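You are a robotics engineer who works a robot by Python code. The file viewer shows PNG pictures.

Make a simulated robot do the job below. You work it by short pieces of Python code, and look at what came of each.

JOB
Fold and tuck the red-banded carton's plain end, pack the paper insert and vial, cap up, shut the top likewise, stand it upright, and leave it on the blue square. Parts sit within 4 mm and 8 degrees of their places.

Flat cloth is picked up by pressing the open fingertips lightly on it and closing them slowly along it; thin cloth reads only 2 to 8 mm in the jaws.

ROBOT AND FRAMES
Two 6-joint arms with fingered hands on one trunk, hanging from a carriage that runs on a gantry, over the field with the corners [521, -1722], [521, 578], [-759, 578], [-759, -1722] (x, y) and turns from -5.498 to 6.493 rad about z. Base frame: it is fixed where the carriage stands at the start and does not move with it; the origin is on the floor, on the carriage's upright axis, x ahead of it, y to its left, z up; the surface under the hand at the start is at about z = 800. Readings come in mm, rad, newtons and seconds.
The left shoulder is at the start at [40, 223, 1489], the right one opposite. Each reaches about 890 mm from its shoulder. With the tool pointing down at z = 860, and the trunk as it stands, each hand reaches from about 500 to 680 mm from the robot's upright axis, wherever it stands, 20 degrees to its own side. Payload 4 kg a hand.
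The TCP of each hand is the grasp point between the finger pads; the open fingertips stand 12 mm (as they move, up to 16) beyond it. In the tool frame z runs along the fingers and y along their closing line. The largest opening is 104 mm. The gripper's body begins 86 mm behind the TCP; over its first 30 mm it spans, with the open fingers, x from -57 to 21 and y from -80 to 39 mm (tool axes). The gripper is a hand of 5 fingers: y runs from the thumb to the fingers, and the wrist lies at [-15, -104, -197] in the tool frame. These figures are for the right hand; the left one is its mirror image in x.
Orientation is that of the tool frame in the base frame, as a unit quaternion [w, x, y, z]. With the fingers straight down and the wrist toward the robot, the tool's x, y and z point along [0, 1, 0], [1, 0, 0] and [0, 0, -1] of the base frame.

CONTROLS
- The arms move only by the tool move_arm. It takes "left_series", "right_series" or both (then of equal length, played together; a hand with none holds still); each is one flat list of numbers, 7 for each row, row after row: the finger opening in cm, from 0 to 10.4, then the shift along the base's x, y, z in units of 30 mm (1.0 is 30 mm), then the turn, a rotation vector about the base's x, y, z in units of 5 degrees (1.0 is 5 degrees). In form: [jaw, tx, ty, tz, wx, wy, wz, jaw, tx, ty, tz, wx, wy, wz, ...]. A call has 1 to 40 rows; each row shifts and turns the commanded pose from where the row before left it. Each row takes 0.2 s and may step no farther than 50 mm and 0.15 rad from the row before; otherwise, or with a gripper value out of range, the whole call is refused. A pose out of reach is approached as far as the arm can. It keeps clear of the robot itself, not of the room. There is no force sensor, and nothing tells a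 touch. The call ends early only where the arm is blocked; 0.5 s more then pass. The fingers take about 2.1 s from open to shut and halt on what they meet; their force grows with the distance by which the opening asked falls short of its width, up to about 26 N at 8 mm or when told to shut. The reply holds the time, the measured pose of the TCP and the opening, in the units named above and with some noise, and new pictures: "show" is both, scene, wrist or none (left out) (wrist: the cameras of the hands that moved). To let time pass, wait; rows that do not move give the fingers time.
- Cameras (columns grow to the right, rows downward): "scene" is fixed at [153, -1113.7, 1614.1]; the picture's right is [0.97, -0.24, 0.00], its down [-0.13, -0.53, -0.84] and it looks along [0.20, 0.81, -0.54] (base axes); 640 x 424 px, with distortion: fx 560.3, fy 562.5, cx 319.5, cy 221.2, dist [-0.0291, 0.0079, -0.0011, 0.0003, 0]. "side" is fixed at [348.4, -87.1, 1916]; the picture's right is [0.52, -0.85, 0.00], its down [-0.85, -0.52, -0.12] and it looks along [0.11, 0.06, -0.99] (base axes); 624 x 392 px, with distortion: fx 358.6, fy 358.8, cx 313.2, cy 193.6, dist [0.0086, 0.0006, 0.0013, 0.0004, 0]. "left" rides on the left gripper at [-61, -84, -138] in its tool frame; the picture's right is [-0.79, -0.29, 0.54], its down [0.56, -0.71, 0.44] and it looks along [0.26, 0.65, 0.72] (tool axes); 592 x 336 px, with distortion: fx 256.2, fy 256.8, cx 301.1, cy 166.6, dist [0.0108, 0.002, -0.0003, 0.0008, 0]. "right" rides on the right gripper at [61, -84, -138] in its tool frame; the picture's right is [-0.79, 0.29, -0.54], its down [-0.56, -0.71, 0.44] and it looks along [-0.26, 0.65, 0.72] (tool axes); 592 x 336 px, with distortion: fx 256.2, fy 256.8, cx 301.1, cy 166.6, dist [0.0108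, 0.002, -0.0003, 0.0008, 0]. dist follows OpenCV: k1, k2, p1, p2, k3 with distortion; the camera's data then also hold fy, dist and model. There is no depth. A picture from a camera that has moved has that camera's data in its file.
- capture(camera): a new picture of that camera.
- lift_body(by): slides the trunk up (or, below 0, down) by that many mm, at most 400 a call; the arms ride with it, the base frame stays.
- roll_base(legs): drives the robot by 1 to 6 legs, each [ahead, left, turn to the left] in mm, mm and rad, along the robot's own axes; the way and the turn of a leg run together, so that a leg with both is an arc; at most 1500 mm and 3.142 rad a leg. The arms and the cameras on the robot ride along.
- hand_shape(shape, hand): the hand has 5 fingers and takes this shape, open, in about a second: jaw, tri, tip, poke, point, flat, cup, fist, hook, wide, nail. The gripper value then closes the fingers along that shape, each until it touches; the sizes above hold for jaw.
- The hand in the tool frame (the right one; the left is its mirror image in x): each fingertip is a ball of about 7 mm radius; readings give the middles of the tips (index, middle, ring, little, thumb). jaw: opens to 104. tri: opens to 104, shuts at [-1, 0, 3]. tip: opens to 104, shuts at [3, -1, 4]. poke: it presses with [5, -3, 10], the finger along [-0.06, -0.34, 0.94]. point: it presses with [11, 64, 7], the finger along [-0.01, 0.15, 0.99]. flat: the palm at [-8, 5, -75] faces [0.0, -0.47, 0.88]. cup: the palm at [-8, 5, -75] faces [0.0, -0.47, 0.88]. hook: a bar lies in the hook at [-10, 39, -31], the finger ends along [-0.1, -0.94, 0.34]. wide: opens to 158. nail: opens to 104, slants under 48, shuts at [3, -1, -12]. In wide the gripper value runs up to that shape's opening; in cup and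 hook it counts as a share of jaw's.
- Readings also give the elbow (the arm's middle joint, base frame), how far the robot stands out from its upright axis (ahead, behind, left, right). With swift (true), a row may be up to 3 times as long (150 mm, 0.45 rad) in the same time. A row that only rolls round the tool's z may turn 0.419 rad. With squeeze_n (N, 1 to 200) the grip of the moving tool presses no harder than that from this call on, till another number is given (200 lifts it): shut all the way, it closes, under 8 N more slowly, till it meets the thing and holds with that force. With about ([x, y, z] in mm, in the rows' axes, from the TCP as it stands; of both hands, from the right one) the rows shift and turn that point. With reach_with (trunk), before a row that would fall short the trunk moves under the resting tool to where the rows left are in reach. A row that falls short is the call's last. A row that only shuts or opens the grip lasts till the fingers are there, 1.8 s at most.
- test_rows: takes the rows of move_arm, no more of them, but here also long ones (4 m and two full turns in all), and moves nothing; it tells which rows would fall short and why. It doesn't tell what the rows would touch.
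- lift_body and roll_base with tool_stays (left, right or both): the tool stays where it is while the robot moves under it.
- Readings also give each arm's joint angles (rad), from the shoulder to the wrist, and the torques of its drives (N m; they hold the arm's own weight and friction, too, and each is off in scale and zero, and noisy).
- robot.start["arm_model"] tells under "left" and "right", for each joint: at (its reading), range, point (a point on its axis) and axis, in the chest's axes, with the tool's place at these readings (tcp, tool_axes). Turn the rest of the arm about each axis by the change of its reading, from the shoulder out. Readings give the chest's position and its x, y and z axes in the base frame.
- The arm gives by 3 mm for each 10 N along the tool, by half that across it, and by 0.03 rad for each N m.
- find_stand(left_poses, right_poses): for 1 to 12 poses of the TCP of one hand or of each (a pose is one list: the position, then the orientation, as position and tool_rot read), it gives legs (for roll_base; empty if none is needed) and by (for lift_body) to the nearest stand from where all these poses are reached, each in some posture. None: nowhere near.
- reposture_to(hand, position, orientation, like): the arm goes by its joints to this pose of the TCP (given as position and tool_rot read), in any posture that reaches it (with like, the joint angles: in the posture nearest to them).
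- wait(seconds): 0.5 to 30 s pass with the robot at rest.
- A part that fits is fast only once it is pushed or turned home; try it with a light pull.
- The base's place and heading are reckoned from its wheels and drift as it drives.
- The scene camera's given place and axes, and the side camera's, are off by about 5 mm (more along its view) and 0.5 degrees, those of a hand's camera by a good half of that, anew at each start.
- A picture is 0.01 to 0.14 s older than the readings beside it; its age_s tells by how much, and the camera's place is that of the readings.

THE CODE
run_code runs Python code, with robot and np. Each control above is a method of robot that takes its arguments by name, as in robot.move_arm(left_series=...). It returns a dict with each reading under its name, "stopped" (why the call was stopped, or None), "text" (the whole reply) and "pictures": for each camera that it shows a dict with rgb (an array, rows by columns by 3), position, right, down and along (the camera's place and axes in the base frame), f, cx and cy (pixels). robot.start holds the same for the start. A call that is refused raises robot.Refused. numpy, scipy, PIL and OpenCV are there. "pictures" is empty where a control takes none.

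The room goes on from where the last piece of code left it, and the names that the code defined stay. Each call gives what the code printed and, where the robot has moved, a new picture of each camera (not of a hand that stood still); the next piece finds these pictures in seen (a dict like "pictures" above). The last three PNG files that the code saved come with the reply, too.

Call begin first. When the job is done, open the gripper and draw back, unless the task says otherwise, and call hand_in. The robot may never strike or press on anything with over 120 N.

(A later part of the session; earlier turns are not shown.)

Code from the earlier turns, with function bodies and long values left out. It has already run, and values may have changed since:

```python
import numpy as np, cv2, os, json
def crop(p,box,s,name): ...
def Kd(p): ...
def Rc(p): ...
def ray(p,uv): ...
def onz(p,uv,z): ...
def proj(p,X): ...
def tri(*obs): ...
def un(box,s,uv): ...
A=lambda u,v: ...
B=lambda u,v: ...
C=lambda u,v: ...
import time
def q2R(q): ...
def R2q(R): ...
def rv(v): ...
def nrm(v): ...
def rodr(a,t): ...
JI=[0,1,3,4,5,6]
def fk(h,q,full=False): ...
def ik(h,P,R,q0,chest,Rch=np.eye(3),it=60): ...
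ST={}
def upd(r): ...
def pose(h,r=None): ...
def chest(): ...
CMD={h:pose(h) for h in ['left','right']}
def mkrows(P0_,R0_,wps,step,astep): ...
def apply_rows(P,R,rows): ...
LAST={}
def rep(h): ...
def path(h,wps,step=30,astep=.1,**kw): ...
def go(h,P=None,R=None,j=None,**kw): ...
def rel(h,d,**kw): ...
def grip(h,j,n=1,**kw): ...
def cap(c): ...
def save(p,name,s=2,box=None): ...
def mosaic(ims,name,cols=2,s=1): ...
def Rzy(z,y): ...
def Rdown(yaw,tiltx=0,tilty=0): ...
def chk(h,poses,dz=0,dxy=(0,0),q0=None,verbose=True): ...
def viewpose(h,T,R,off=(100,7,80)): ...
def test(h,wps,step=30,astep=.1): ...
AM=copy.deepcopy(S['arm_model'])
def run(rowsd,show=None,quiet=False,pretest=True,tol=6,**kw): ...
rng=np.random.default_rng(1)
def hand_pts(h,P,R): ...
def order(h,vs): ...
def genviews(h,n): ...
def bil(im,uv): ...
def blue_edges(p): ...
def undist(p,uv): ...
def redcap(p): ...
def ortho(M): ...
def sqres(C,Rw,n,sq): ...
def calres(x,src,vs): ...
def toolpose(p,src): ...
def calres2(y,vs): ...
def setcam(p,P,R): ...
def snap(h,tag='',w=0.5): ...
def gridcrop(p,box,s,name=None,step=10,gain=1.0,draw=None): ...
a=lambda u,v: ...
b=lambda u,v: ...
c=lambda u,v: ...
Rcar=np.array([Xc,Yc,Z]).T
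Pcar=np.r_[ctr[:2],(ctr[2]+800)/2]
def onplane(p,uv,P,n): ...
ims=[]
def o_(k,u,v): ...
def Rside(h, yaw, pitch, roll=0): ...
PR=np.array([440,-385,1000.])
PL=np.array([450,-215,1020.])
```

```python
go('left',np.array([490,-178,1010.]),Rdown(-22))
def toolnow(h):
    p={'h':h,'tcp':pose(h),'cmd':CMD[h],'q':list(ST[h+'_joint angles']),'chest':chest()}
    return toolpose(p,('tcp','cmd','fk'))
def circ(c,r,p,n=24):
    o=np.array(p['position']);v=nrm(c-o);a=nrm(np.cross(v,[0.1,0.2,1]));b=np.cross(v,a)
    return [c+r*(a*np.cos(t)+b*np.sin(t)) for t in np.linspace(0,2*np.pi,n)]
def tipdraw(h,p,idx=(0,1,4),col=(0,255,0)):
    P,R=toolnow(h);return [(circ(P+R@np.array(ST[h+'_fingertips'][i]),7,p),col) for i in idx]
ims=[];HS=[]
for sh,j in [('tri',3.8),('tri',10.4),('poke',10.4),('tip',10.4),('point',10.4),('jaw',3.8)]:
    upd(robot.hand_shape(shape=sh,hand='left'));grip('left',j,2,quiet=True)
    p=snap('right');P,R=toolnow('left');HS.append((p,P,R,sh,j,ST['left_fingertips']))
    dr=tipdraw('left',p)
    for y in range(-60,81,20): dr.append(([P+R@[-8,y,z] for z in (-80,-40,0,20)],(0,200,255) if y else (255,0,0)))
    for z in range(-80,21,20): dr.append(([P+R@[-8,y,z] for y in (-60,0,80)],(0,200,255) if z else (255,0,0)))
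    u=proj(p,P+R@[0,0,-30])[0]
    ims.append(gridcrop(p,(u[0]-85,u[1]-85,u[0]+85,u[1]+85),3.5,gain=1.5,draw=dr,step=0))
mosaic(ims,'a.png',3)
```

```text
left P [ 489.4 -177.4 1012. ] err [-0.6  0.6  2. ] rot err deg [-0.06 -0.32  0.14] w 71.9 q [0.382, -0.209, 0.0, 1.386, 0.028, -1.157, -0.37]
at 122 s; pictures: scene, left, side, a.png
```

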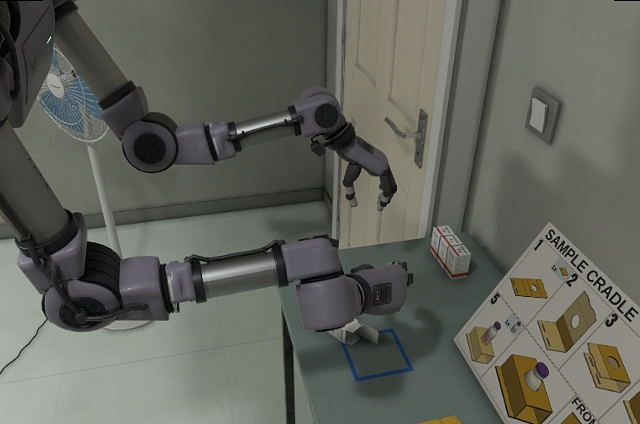

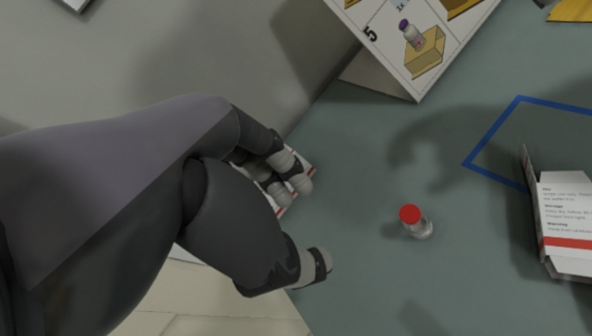

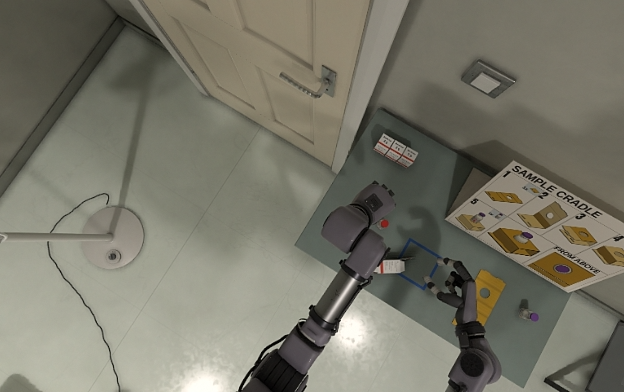

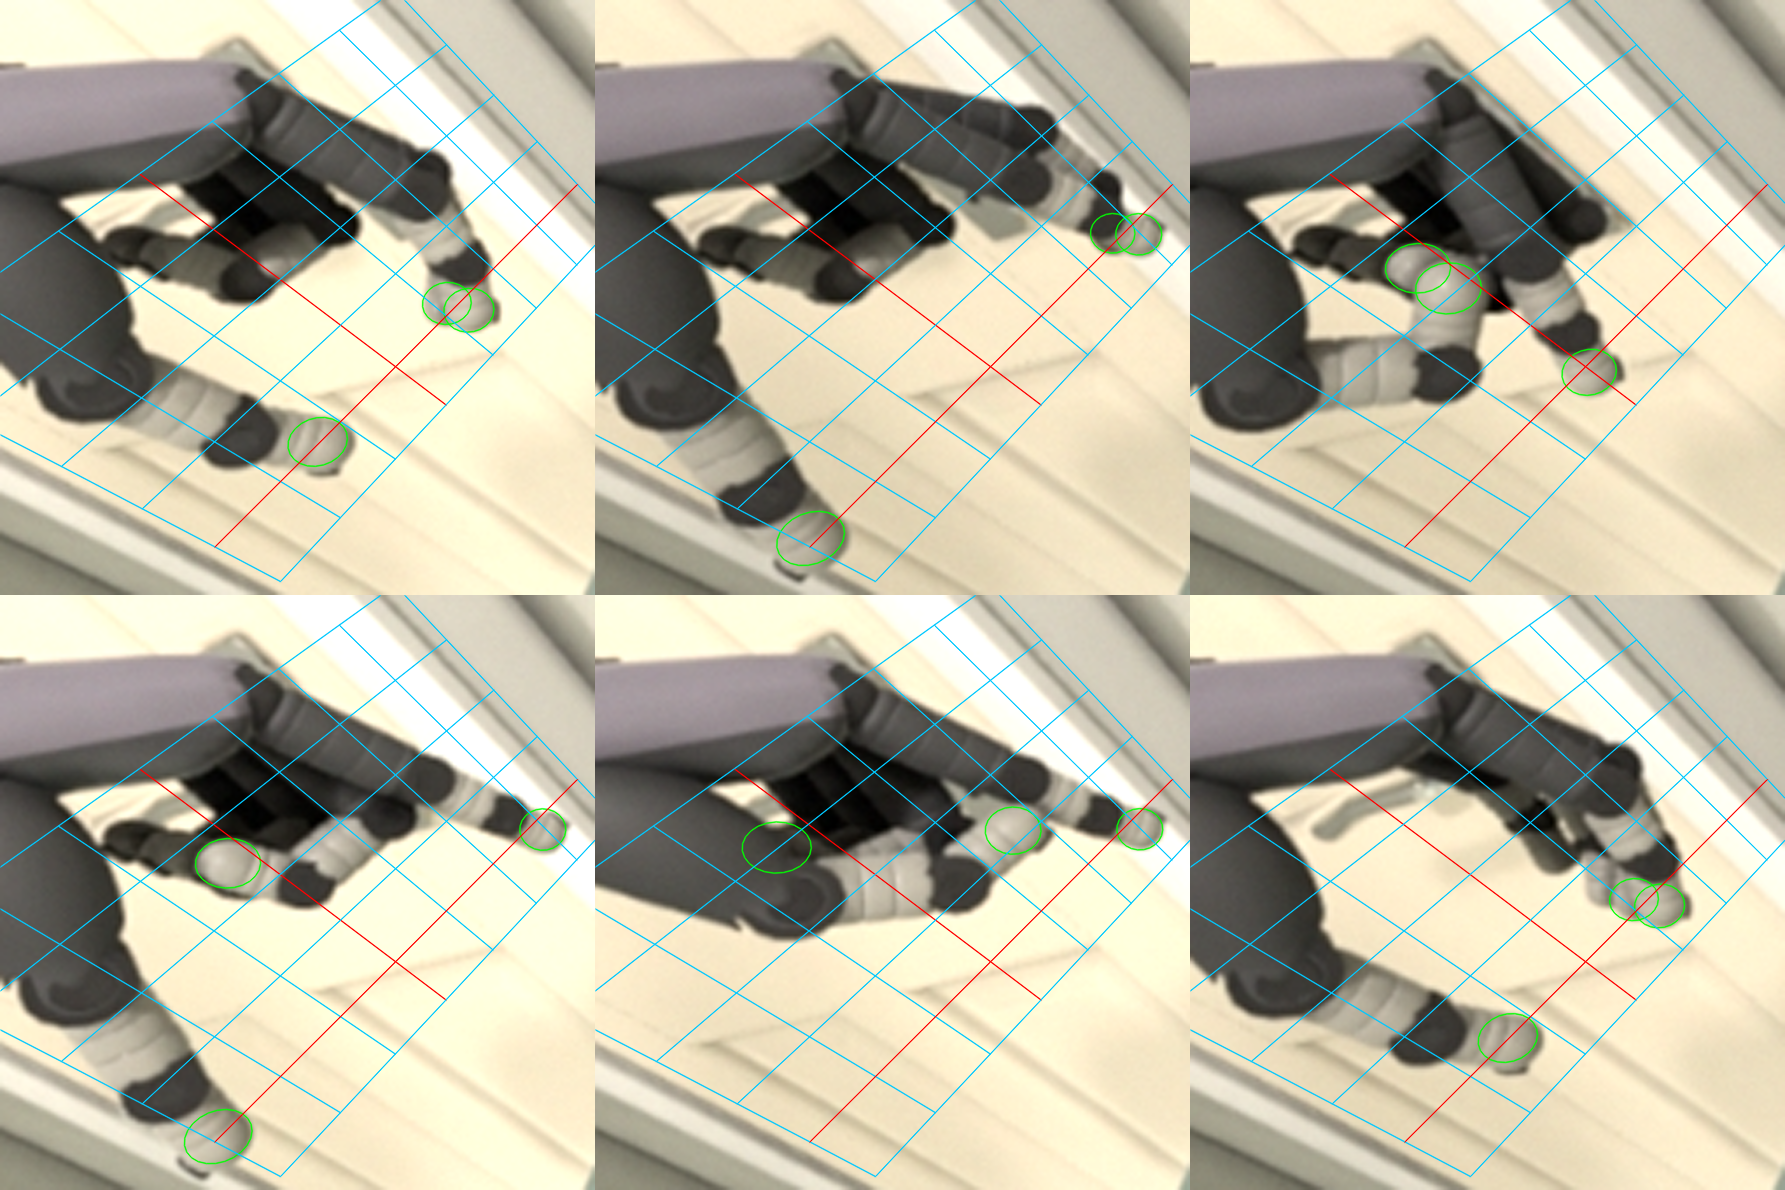

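```python
# knuckle positions from the side view
def knuck(k,uv,xp):
    p,P,R,*_=HS[k];u=proj(p,P+R@[0,0,-30])[0];bx=(int(u[0]-85),int(u[1]-85))
    X_=onplane(p,un(bx,3.5,(uv[0]-595*(k%3),uv[1]-595*(k//3))),P+R@[xp,0,0],R[:,0]);return R.T@(X_-P)
for n,k,uv,xp in [('iMCP',0,(255,105),-13),('iPIP',0,(420,195),-10),('iDIP',0,(458,262),-9),('mPIP',0,(422,178),10),('rPIP',0,(330,220),29),('rDIP',0,(245,280),27),('tIP',0,(240,432),0),('tMCP',0,(92,375),0),
  ('iPIP open',1,(1025,185),-12),('mPIP open',1,(1032,132),10),('poke iPIP',2,(1533,258),-8),('poke iDIP',2,(1570,333),-6),('poke mPIP',2,(1583,218),10),('poke tIP',2,(1447,375),-5),('tip iPIP',3,(430,778),-12),('tip iDIP',3,(503,815),-11),('tip mPIP',3,(392,812),10),('tip mDIP',3,(305,882),10)]:
    print(n,knuck(k,uv,xp))
upd(robot.hand_shape(shape='poke',hand='left'))
go('left',np.array([400,-60,1080.]),Rdown(-30))
go('right',np.array([420,-470,1000.]),Rdown(40),8.0)
def base(dx,dy,dth=0):
    old={h:pose(h) for h in CMD};c0,R0=chest()
    r=upd(robot.roll_base(legs=[[dx,dy,dth]]));c1,R1=chest()
    for h in CMD:
        CMD[h]=(R1@R0.T@(CMD[h][0]-c0)+c1,R1@R0.T@CMD[h][1]);rep(h)
    print(r['stopped'],ST['chest position'],ST['robot x, y, heading'])
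base(0,100)
Rg=Rzy([0,0,-1],-Rcar[:,0]);Pg=Pcar+8*Rcar[:,2];Pg[2]=825
print(Pg);chk('right',[(Pg+[0,0,70],Rg),(Pg,Rg)])
```

```text
iMCP [-13.    28.88 -77.83]
iPIP [-10.    41.05 -32.56]
iDIP [-9.  34.1 -9.7]
mPIP [ 10.    50.37 -30.58]
rPIP [ 29.    26.39 -34.39]
rDIP [ 27.    -1.84 -37.43]
tIP [ -0.   -35.2  -14.63]
tMCP [ -0.   -41.38 -49.48]
iPIP open [-12.    44.69 -33.34]
mPIP open [ 10.    64.3  -38.18]
poke iPIP [ -8.    14.21 -33.14]
poke iDIP [-6.    4.9  -9.63]
poke mPIP [ 10.    35.3  -27.31]
poke tIP [ -5.   -21.86 -24.3 ]
tip iPIP [-12.    45.12 -33.77]
tip iDIP [-11.    52.58 -10.  ]
tip mPIP [ 10.    35.33 -27.73]
tip mDIP [ 10.     4.41 -29.24]
left P [ 398.4  -57.7 1081.7] err [-1.6  2.3  1.7] rot err deg [-0.16  0.04  0.41] w 0.1 q [0.185, 0.161, 0.0, 1.925, 0.456, -1.511, -0.389]
right P [ 422.1 -467.6 1000.3] err [2.1 2.4 0.3] rot err deg [ 0.    0.   -0.41] w 79.2 q [0.232, -0.145, 0.0, 1.62, 0.258, -1.346, -0.682]
left P [ 398.4   42.8 1081.6] err [-1.45  3.07  2.87] rot err deg [-0.17  0.05  0.41] w 0.1 q [0.188, 0.161, 0.0, 1.922, 0.454, -1.511, -0.389]
right P [ 419.6 -368.3 1000.1] err [-0.26  1.96  1.49] rot err deg [ 0.03  0.11 -0.41] w 79.2 q [0.23, -0.147, 0.0, 1.62, 0.258, -1.346, -0.681]
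None [-109.6, -220.9, 1488.0] [-108.7, -222.0, 0.0]
[ 400.34 -323.01  825.  ]
   [ 400. -323.  895.] [ 0.15 -0.19  0.    1.35  0.12 -0.96 -0.63] e 0.145 m 0.00 | path e 0.145 m 0.00
   [ 400. -323.  825.] [ 0.23 -0.19  0.    1.02  0.2  -0.71 -0.68] e 0.043 m 0.00 | path e 0.043 m 0.00
at 130 s; pictures: scene, right, left, side
```

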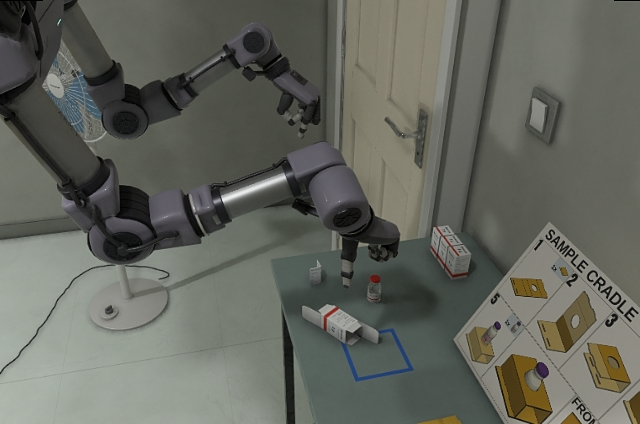

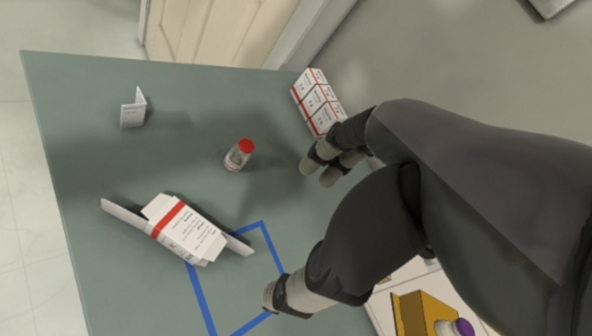

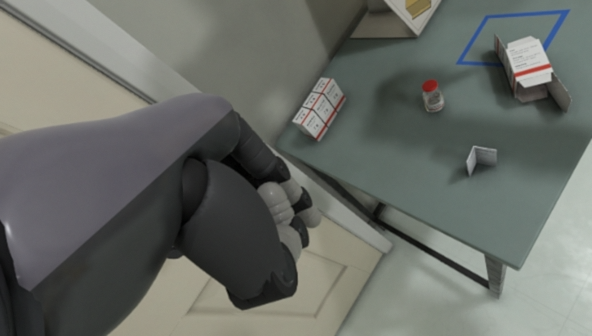

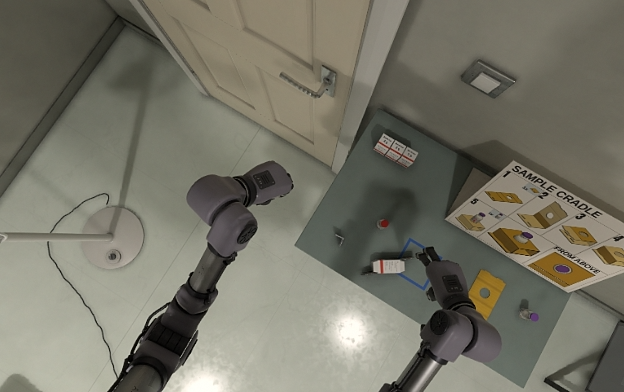

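```python
base(0,70)
chk('right',[(Pg+[0,0,70],Rg),(Pg,Rg)])
HW=18.9;HH=33.7;LID=37.3;TON=11.8;DF=13.0
def endlines(th1,th2,da,db):
    # end frame (f,s,e), origin at the rim's middle; th1 lid fold, th2 tongue fold, da/db dust flap folds at -s/+s (deg)
    L=[]
    a=np.radians(th1);b=a+np.radians(th2)
    h=np.array([-HW,0,0]);k=h+LID*np.array([np.sin(a),0,np.cos(a)]);u=np.array([np.sin(b),0,np.cos(b)]);s=np.array([0,1.,0])
    L.append([h-HW*s,k-HW*s,k+HW*s,h+HW*s])
    L.append([k-17.8*s,k-17.8*s+u*(TON-3),k-14.5*s+u*TON,k+14.5*s+u*TON,k+17.8*s+u*(TON-3),k+17.8*s])
    for sg,d in [(-1,da),(1,db)]:
        d=np.radians(d);v=np.array([0,-sg*np.sin(d),np.cos(d)])*DF;o=np.array([0,sg*HW,0])
        L.append([o+[-16,0,0],o+[-14.2,0,0]+v,o+[13,0,0]+v,o+[16,0,0]])
    return [np.array(l) for l in L]
EB=(np.array([0,0,-HH]),np.array([[-1,0,0],[0,1,0],[0,0,-1.]]).T)
ET=(np.array([0,0,HH]),np.eye(3))
def cartdraw(P,R,bot=(-7,0,8,8),top=(-7,0,8,8),col=(0,255,255)):
    L=[]
    sq=np.array([[1,1],[1,-1],[-1,-1],[-1,1],[1,1]])*HW
    for z in (-HH,HH): L.append(np.c_[sq,np.full(5,z)])
    for c_ in sq[:4]: L.append(np.array([[*c_,-HH],[*c_,HH]]))
    for E,st in [(EB,bot),(ET,top)]:
        if st is not None: L+=[l@E[1].T+E[0] for l in endlines(*st)]
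    return [(l@R.T+P,col) for l in L]
go('right',Pg+[0,0,70],Rg,6.4)
p=snap('right')
u=proj(p,Pcar)[0];gridcrop(p,(u[0]-130,u[1]-100,u[0]+130,u[1]+100),4,'a.png',draw=cartdraw(Pcar,Rcar)+tipdraw('right',p))
```

```text
left P [ 398.3  110.7 1080.7] err [-2.61 -0.23  0.97] rot err deg [-0.12 -0.05  0.5 ] w 0.1 q [0.188, 0.161, 0.0, 1.922, 0.454, -1.511, -0.389]
right P [ 419.5 -298.8  999.7] err [-1.5   0.25  0.09] rot err deg [ 0.03  0.11 -0.43] w 79.2 q [0.23, -0.147, 0.0, 1.62, 0.258, -1.346, -0.681]
None [-108.5, -149.8, 1489.0] [-112.6, -151.2, 0.005]
   [ 400. -323.  895.] [ 0.15 -0.09  0.    1.4   0.29 -1.   -0.66] e 0.000 m 0.10 | path e 0.000 m 0.07
   [ 400. -323.  825.] [ 0.22 -0.07  0.    1.08  0.38 -0.77 -0.76] e 0.000 m 0.12 | path e 0.000 m 0.12
right P [ 399.7 -324.3  895.6] err [-0.64 -1.29  0.6 ] rot err deg [ 0.11  0.2  -0.54] w 63.8 q [0.148, -0.089, 0.0, 1.391, 0.288, -1.002, -0.649]
at 134 s; pictures: scene, right, left, side, a.png
```

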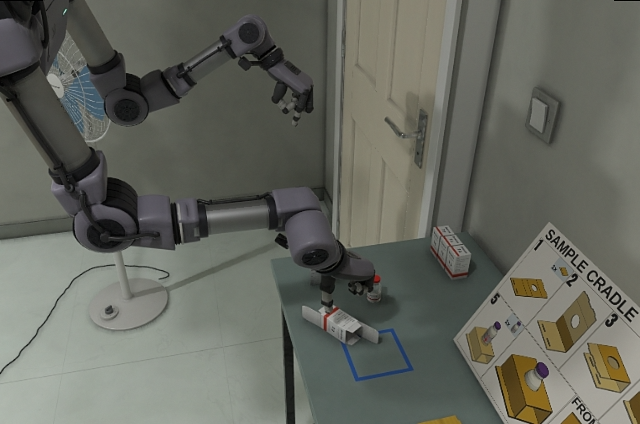

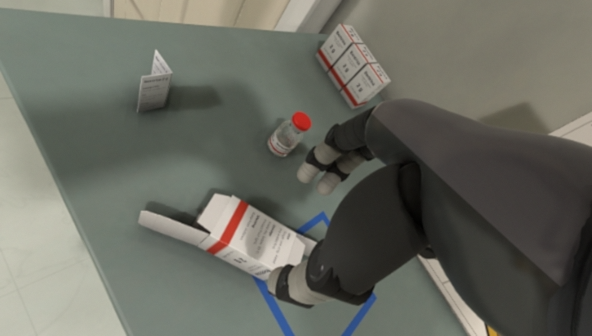

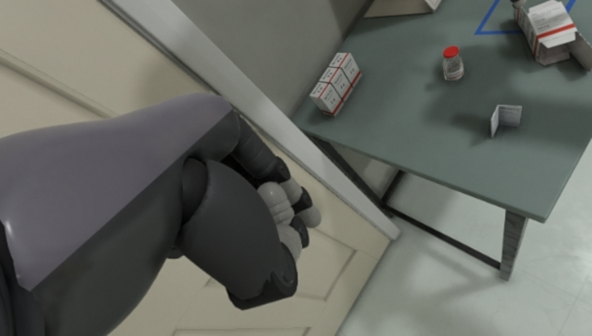

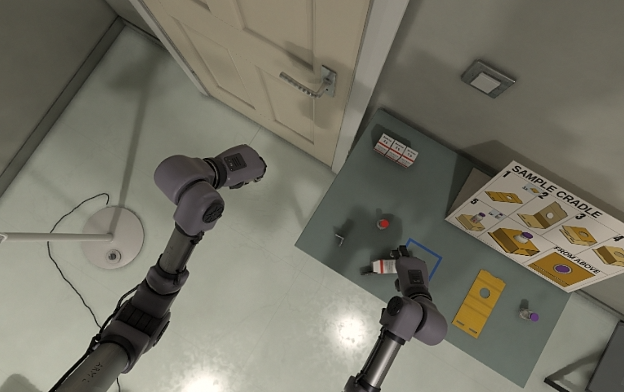

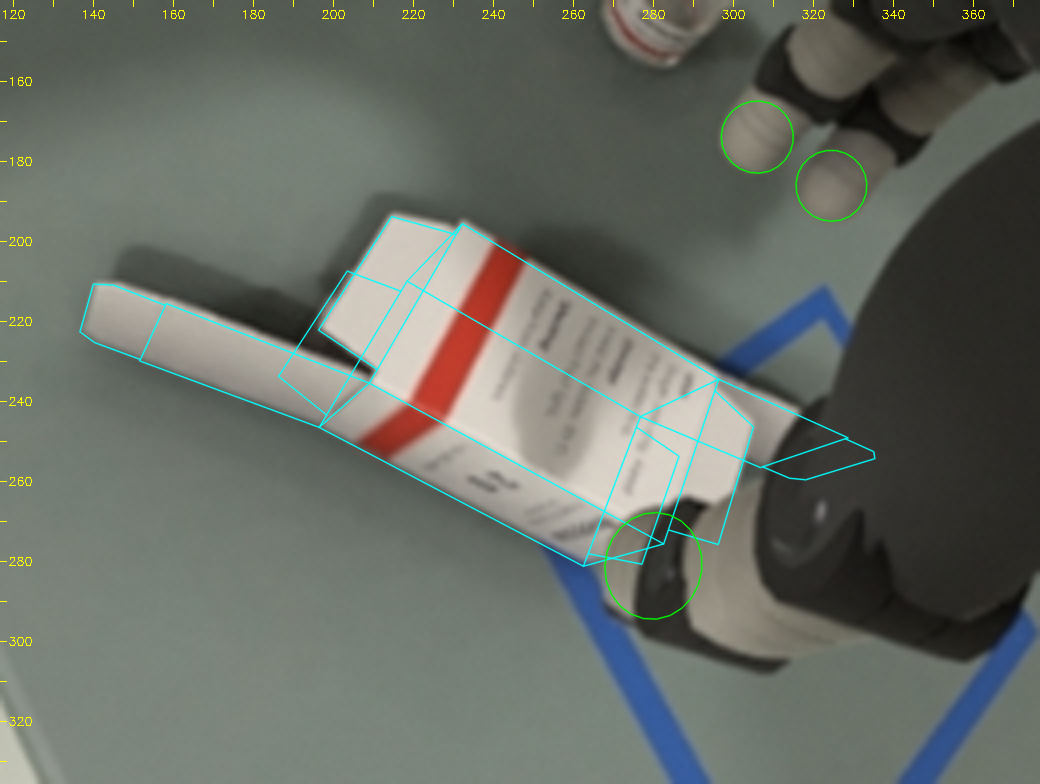

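```python
go('right',Pg+[0.3,0.8,-1.5],rv([0,0,np.radians(.4)])@Rg,5.6,step=15)
p0=snap('right')
grip('right',0,3,squeeze_n=8)
print(ST['right_fingertips'])
p=snap('right')
u=proj(p,Pcar)[0];bx=(u[0]-150,u[1]-100,u[0]+110,u[1]+100)
mosaic([gridcrop(q,bx,3.3,draw=cartdraw(Pcar,Rcar)+tipdraw('right',q)) for q in (p0,p)],'a.png')
```

```text
right P [ 400.2 -322.9  824.7] err [-0.44 -0.69  1.2 ] rot err deg [-0.05  0.16 -0.27] w 56.1 q [0.227, -0.07, 0.0, 1.065, 0.377, -0.77, -0.763]
right P [ 400.1 -322.6  824.8] err [-0.54 -0.39  1.3 ] rot err deg [ 0.01  0.26 -0.42] w 32.2 q [0.227, -0.072, 0.0, 1.065, 0.377, -0.771, -0.763]
[[7.9, 22.5, 3.8], [-9.8, 22.0, 4.1], [-26.6, -6.4, -62.6], [-42.3, -10.0, -68.0], [0.0, -25.9, 2.5]]
at 139 s; pictures: scene, right, side, a.png
```

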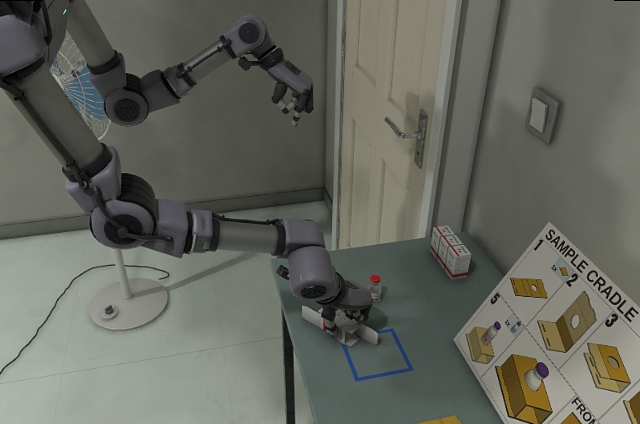

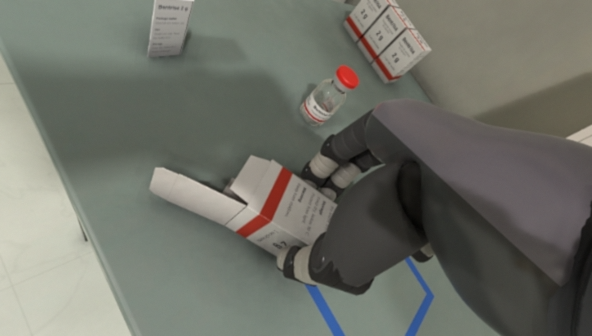

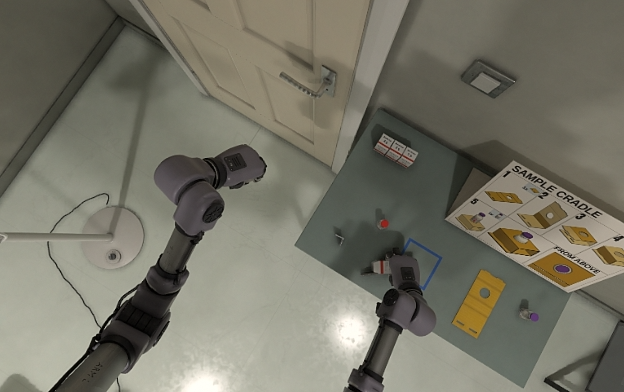

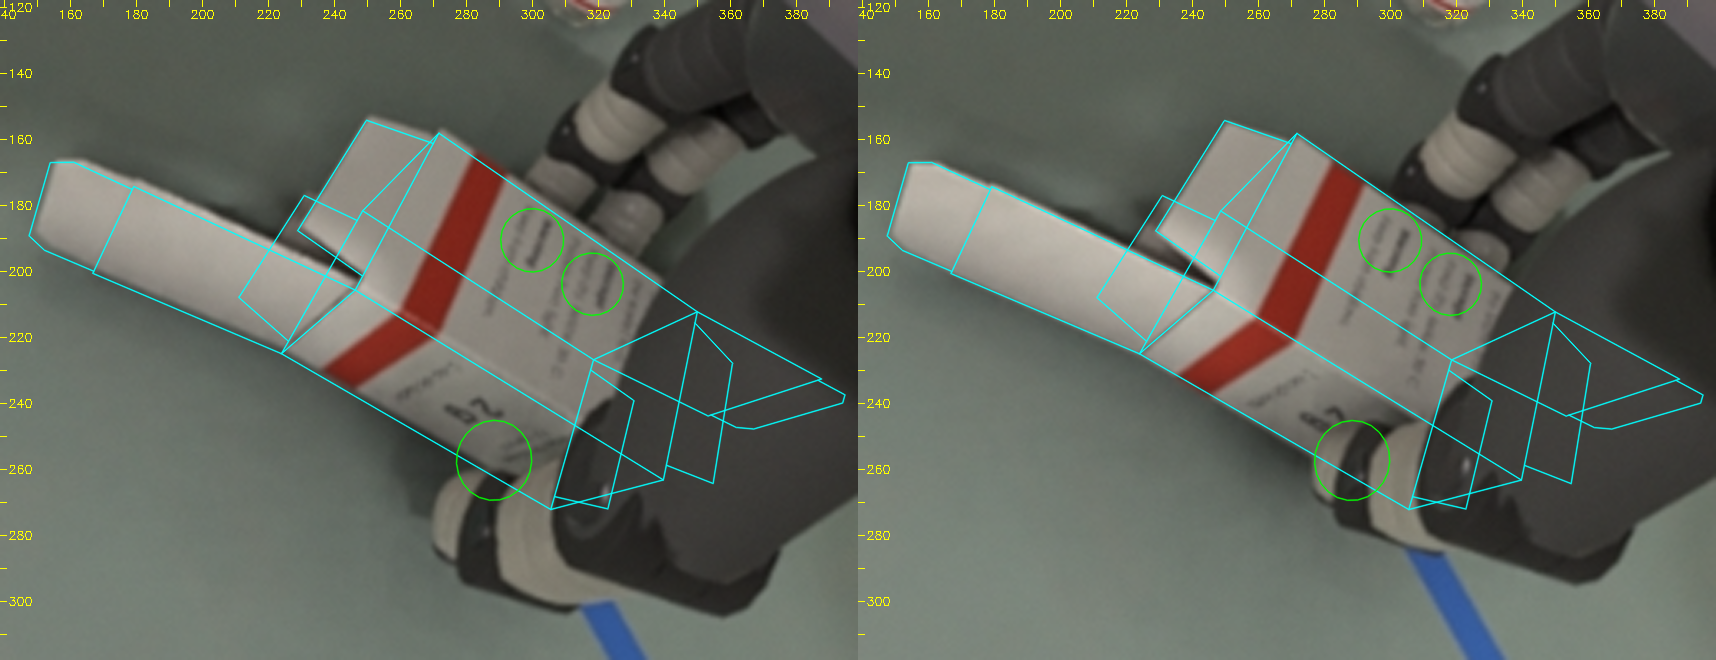

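```python
PH,RH=toolnow('right')
GH=[RH.T@(Pcar-PH),RH.T@Rcar]   # carton in the right tool frame
print(GH)
rel('right',[0,0,25],step=8)
rel('right',[0,0,110],step=25)
p=snap('right');P,R=p['P'],p['R']
gridcrop(p,(130,120,390,320),4,'a.png',draw=cartdraw(P+R@GH[0],R@GH[1]))
def RW(al,be,ga=0):
    R0=np.array([[1,0,0],[0,-1,0],[0,0,-1.]]).T
    return rv([0,0,np.radians(ga)])@rv([0,np.radians(al),0])@R0@rv([-np.radians(be),0,0])
print(RW(40,0),RW(0,20))
def margins(h,q):
    m=np.array(AM[h]['range']);lo=q[JI]-m[JI,0];hi=m[JI,1]-q[JI]
    mm=np.minimum(lo,hi);mm[1]*=3;mm[2]=min(mm[2],q[3]-.35)
    return min(mm.min(),abs(q[5])-.2)
def endframe(PH,RH,G,E):
    Pc=PH+RH@G[0];Rc_=RH@G[1];return Pc+Rc_@E[0],Rc_@E[1]
def evalwork(v,Wlist,G,E,c=np.array([0,0,1489.]),verbose=False):
    PH=v[:3];RH=Rside('right',*v[3:6])
    q,e,m=ik('right',PH,RH,[0.2,0,0,1.4,0.8,-1,0],c);ms=[margins('right',q)-e*10]
    if verbose:print('H',q,e)
    Pe,Re=endframe(PH,RH,G,E)
    for (b_,Rw,tip) in Wlist:
        R=Re@Rw;P=Pe+Re@np.array(b_)-R@np.array(tip)
        q,e,m=ik('left',P,R,[0.3,0,0,1.3,0.8,-1.2,-1.2],c);ms.append(margins('left',q)-e*10)
        if verbose:print('W',q,e)
    return min(ms)
TIPO=[-11,58,3];POKE=[-5,0,3];TRI=[-8,26,4]
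Wl=[([0,-28,8],RW(0,-15),TIPO),([0,28,8],RW(0,-15),TIPO),([10,0,18],RW(40,0),TRI),([-25,0,45],RW(0,0),TRI),([10,0,7],RW(0,0),POKE)]
best=[]
t0=time.time()
for k in range(500):
    v=np.array([rng.uniform(480,600),rng.uniform(-60,60),rng.uniform(930,1050),rng.uniform(70,150),rng.uniform(-10,50),rng.uniform(-50,30)])
    best.append((evalwork(v,Wl,GH,EB),v))
best.sort(key=lambda a:-a[0])
for b_ in best[:10]:print(b_)
print(time.time()-t0)
```

```text
[array([ 7.28, -0.93,  5.17]), array([[ 0., -0., -1.],
       [-1.,  0., -0.],
       [ 0.,  1., -0.]])]
right P [ 400.1 -323.   849. ] err [-0.54 -0.79  0.5 ] rot err deg [ 0.01  0.26 -0.42] w 31.8 q [0.192, -0.079, 0.0, 1.192, 0.339, -0.857, -0.717]
right P [ 399.7 -322.1  958.7] err [-0.94  0.11  0.2 ] rot err deg [ 0.11  0.2  -0.42] w 31.8 q [0.134, -0.11, 0.0, 1.609, 0.243, -1.203, -0.597]
[[ 0.77  0.   -0.64]
 [ 0.   -1.    0.  ]
 [-0.64  0.   -0.77]] [[ 1.    0.    0.  ]
 [ 0.   -0.94 -0.34]
 [ 0.    0.34 -0.94]]
(np.float64(0.25590922646841247), array([ 592.41,   55.72, 1017.79,   82.58,   25.72,  -43.53]))
(np.float64(0.19530382495185797), array([505.15,  50.72, 949.03, 101.96,  34.19, -33.98]))
(np.float64(0.1508265509140466), array([481.05, -15.65, 949.96, 110.21,  46.54, -11.79]))
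(np.float64(0.1379161568700001), array([ 557.91,   -0.6 , 1012.71,  132.02,   45.7 ,    1.93]))
(np.float64(0.10585718975342256), array([573.97,  30.64, 959.24,  90.43,  42.68, -46.2 ]))
(np.float64(0.09459288804150462), array([498.14,  36.99, 966.47,  79.94,  27.89, -29.27]))
(np.float64(0.07493754002498715), array([ 533.41,  -12.29, 1024.76,   73.68,   28.41,  -42.9 ]))
(np.float64(0.04954339086167659), array([ 529.52,  -15.19, 1030.67,   73.14,   42.67,  -42.67]))
(np.float64(0.04906722047598496), array([ 489.99,   -4.57, 1008.6 ,  127.81,   29.7 ,   12.94]))
(np.float64(0.048330663074014575), array([ 545.77,   54.53, 1011.66,   75.42,   28.86,  -44.68]))
54.96433162689209
at 142 s; pictures: scene, right, side, a.png
```

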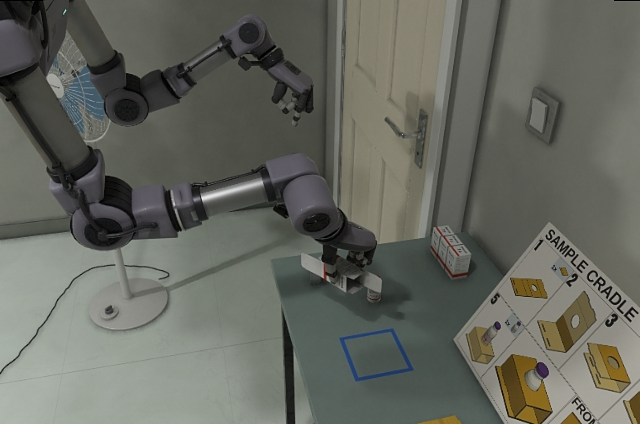

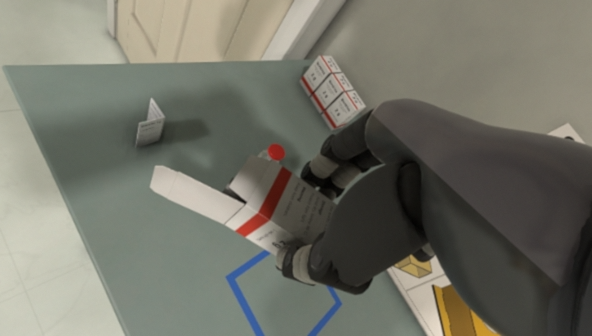

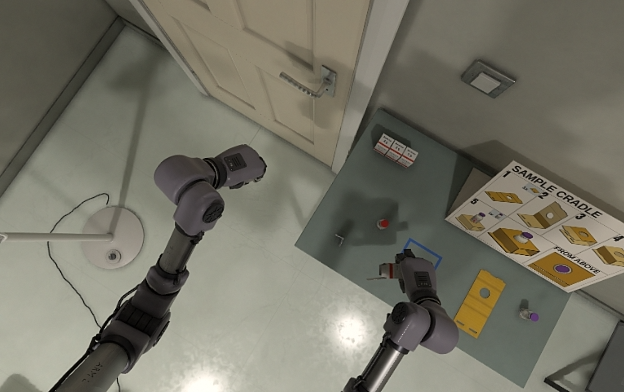

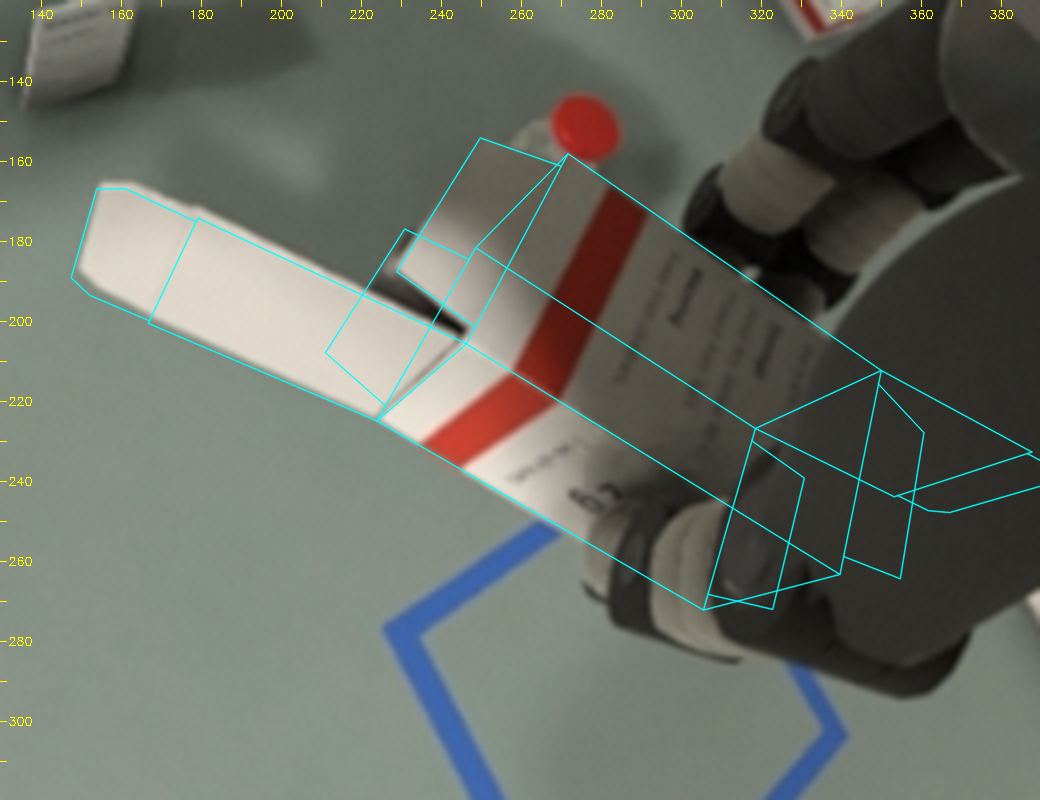

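```python
from scipy.optimize import minimize
def opt(v0,f,sc,n=250):
    bv=np.array(v0,float);bf=f(bv);s=1.
    for k in range(n):
        v=bv+rng.normal(size=len(bv))*np.array(sc)*s*rng.choice([.3,1]);fv=f(v)
        if fv>bf:bv,bf=v,fv
    return bf,bv
for v0 in [best[0][1],best[3][1]]:
    bf,bv=opt(v0,lambda v:evalwork(v,Wl,GH,EB),[15,15,15,5,5,5],200);print(bf,bv);evalwork(bv,Wl,GH,EB,verbose=True)
    print(endframe(bv[:3],Rside('right',*bv[3:]),GH,EB))
```

```text
0.30573816665473075 [ 606.11   46.28 1024.44   87.07   28.85  -42.24]
H [ 0.6  -0.09  0.    0.68  1.65 -1.   -1.19] 4.720834592974912e-05
W [ 0.17 -0.08  0.    1.74  0.79 -1.15 -1.63] 7.90652201234451e-07
W [ 0.17  0.07  0.    1.66  0.96 -1.09 -1.69] 4.929294288837419e-07
W [ 0.73  0.07  0.    0.89  1.2  -1.65 -1.59] 5.1121110455968686e-05
W [ 0.09  0.09  0.    1.73  1.27 -1.13 -1.81] 4.686685899010817e-06
W [ 0.24  0.    0.    1.57  1.19 -1.13 -1.83] 1.4286823613376043e-06
(array([ 578.93,   66.67, 1047.98]), array([[ 0.76,  0.05, -0.65],
       [ 0.28,  0.87,  0.39],
       [ 0.59, -0.48,  0.65]]))
0.20077710501619217 [ 547.16    6.45 1000.36  119.58   40.36   -4.89]
H [ 0.51 -0.12  0.    1.02  0.95 -1.29 -0.41] 5.1914377359269295e-06
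W [ 0.11 -0.12  0.    1.75  0.78 -1.23 -1.09] 3.11755409738821e-05
W [ 0.05 -0.    0.    1.72  0.93 -1.15 -1.16] 8.783917549784313e-06
W [ 0.66  0.09  0.    0.67  1.53 -1.58 -1.36] 8.663588153448604e-06
W [-0.03 -0.01  0.    1.83  1.18 -1.08 -1.24] 2.4671638537805996e-06
W [ 0.13 -0.06  0.    1.62  1.15 -1.06 -1.3 ] 5.38765833812841e-07
(array([ 528.37,   30.74, 1028.02]), array([[ 0.84, -0.37, -0.39],
       [ 0.54,  0.66,  0.52],
       [ 0.06, -0.65,  0.76]]))
at 142 s; pictures: none, as the robot has not moved
```

```python
vw=np.array([570,35,990,100,32,-28.])
print(evalwork(vw,Wl,GH,EB,verbose=True))
base(-35,-270)
go('left',np.array([380,-130,1120.]),Rdown(-50))
c,Rch=chest()
PHw=np.array([c[0]+vw[0],c[1]+vw[1],vw[2]]);RHw=Rside('right',*vw[3:])
chk('right',[(PHw+[0,-60,0],RHw),(PHw,RHw)])
path('right',[(PHw+[0,-60,0],RHw),(PHw,RHw)],step=25,astep=.08)
p=snap('right');P,R=p['P'],p['R']
gridcrop(p,(130,120,390,320),4,'a.png',draw=cartdraw(P+R@GH[0],R@GH[1]))
```

```text
H [ 0.57 -0.09  0.    0.72  1.43 -1.08 -0.93] 7.947795765587704e-05
W [ 0.11 -0.14  0.    1.75  0.68 -1.19 -1.42] 6.373306527640411e-05
W [ 0.08  0.01  0.    1.7   0.85 -1.12 -1.46] 3.468269666166016e-05
W [ 0.64  0.07  0.    0.88  1.28 -1.61 -1.44] 5.2639886706042916e-05
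W [ 0.    0.02  0.    1.8   1.14 -1.11 -1.57] 1.6721203628559033e-06
W [ 0.16 -0.05  0.    1.61  1.09 -1.1  -1.61] 3.695967699178651e-07
0.1588901440009262
left P [ 366.9 -159.8 1080.6] err [0.58 1.13 0.12] rot err deg [-0.2  -0.11  0.42] w 0.1 q [0.188, 0.161, 0.0, 1.922, 0.454, -1.511, -0.389]
right P [ 366.5 -594.   959.7] err [1.79 0.09 0.37] rot err deg [ 0.18  0.3  -0.35] w 31.1 q [0.136, -0.108, 0.0, 1.607, 0.244, -1.203, -0.597]
None [-143.9, -419.8, 1489.8] [-145.6, -419.1, -0.0]
left P [ 380.3 -130.2 1120.4] err [ 0.3 -0.2  0.4] rot err deg [-0.11 -0.04  0.24] w 0.1 q [0.33, 0.358, 0.0, 1.838, 0.834, -1.641, -0.614]
   [ 425. -446.  990.] [ 0.56  0.02  0.    0.74  1.5  -1.15 -0.92] e 0.000 m 0.21 | path e 0.000 m 0.12
   [ 425. -386.  990.] [ 0.57 -0.08  0.    0.71  1.44 -1.08 -0.93] e 0.000 m 0.11 | path e 0.000 m 0.11
right P [ 424.7 -385.7  989.4] err [-0.1  0.3 -0.6] rot err deg [-0.01  0.65 -0.07] w 31.0 q [0.56, -0.086, 0.0, 0.735, 1.426, -1.077, -0.906]
at 149 s; pictures: scene, right, left, side, a.png
```

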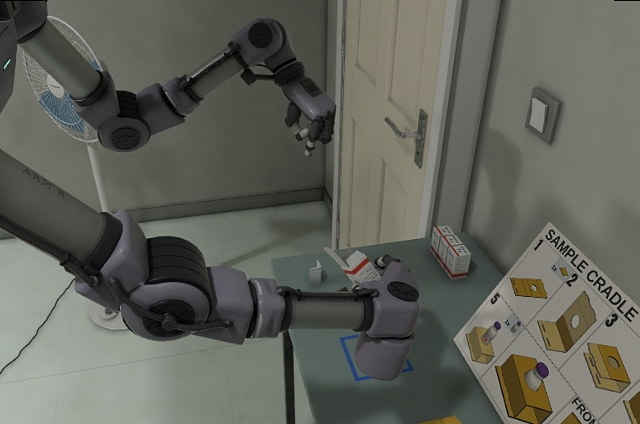

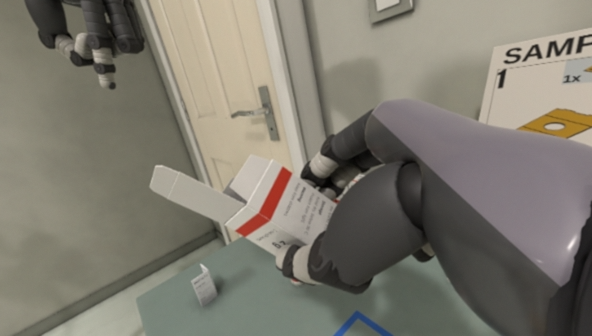

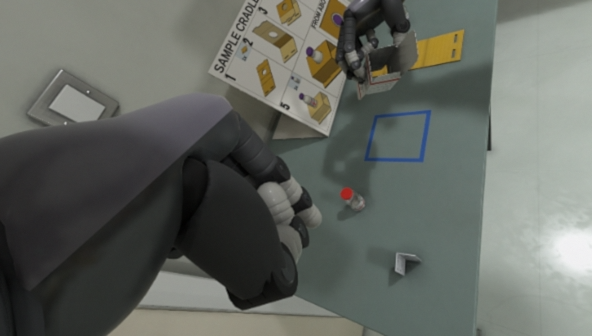

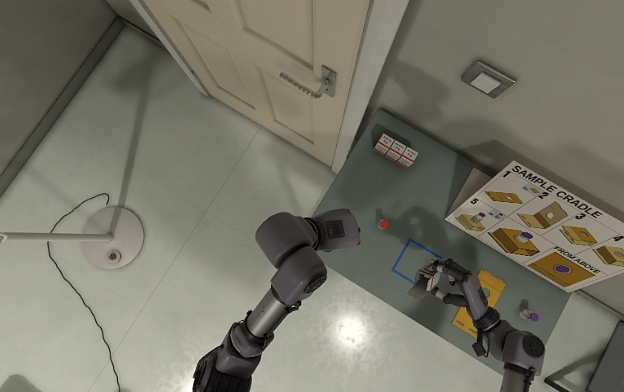

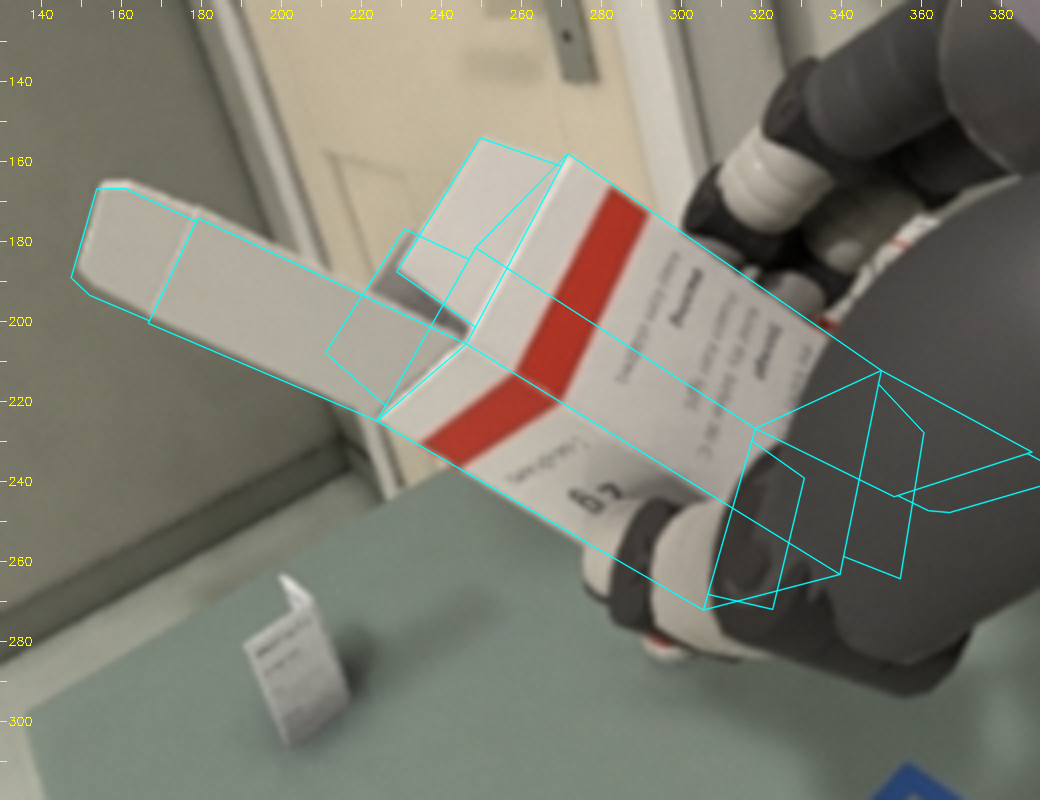

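```python
print(ST['right_fingertips'],ST['right_gripper_width'])
upd(robot.hand_shape(shape='tip',hand='left'));grip('left',10.4,2)
print(ST['left_fingertips'])
WK={'E':EB}
def setwork():
    PH,RH=toolnow('right');WK['P'],WK['R']=endframe(PH,RH,GH,WK['E']);WK['off']=np.zeros(3)
setwork()
def wpose(b,Rw,tip):
    R=WK['R']@Rw;return WK['P']+WK['R']@(np.array(b,float)+WK['off'])-R@np.array(tip,float),R
def tipE(h='left',i=0):
    P,R=toolnow(h);return WK['R'].T@(P+R@np.array(ST[h+'_fingertips'][i])-WK['P'])
TIPO=np.array(ST['left_fingertips'][0])
w1=wpose([0,60,100],RW(0,-15),TIPO);w2=wpose([0,0,45],RW(0,-15),TIPO)
chk('left',[w1,w2])
path('left',[w1,w2],step=20,astep=.08)
def look(name='a.png',st=None,w=.5,s=3.4,gl=1.6,tips=(0,),half=(125,105)):
    pl=snap('left',w=w);pr=snap('right',w=0)
    PH,RH=toolnow('right');ims=[]
    for p,g in [(pr,1.15),(pl,gl)]:
        dr=[]
        if st is not None:
            sq=np.array([[1,1],[1,-1],[-1,-1],[-1,1],[1,1]])*HW
            dr=[(l@WK['R'].T+WK['P'],(0,255,255)) for l in endlines(*st)+[np.c_[sq,np.zeros(5)]]]
        if tips: dr+=tipdraw('left',p,tips)
        u=proj(p,WK['P']+WK['R']@[0,0,10])[0]
        u=np.clip(u,half,[592-half[0],336-half[1]])
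        p['box']=(int(u[0]-half[0]),int(u[1]-half[1]));p['s']=s
        ims.append(gridcrop(p,(*p['box'],p['box'][0]+2*half[0],p['box'][1]+2*half[1]),s,gain=g,draw=dr))
    if name: mosaic(ims,name)
    LAST['pr'],LAST['pl'],LAST['ims']=pr,pl,ims
    print('tip',[tipE('left',i) for i in (tips or (0,))],'H w',ST['right_gripper_width'])
    return ims
look(st=(-7,0,8,8));
```

```text
[[7.9, 22.5, 3.8], [-9.8, 22.0, 4.1], [-27.0, -3.7, -66.0], [-42.7, -6.9, -71.4], [0.0, -25.9, 2.5]] 31.0
left P [ 380.4 -130.  1120.3] err [ 0.4 -0.   0.3] rot err deg [-0.    0.    0.35] w 103.5 q [0.33, 0.356, 0.0, 1.838, 0.833, -1.639, -0.614]
[[-10.7, 57.3, 2.8], [9.8, -4.0, -47.3], [26.4, -8.4, -55.2], [41.9, -9.9, -61.8], [0.3, -60.4, 1.5]]
   [ 330. -221. 1049.] [-0.08  0.26  0.    2.    1.   -1.14 -1.27] e 0.000 m 0.45 | path e 0.000 m 0.45
   [ 368. -292. 1040.] [ 0.05 -0.03  0.    1.87  0.77 -1.22 -1.36] e 0.000 m 0.16 | path e 0.000 m 0.16
left P [ 366.1 -291.6 1040.8] err [-1.98  0.86  0.98] rot err deg [-0.45  0.39  0.19] w 103.5 q [0.042, -0.026, 0.0, 1.885, 0.773, -1.225, -1.344]
tip [array([-0.28,  0.23, 46.95])] H w 32.2
at 154 s; pictures: scene, left, side, a.png
```

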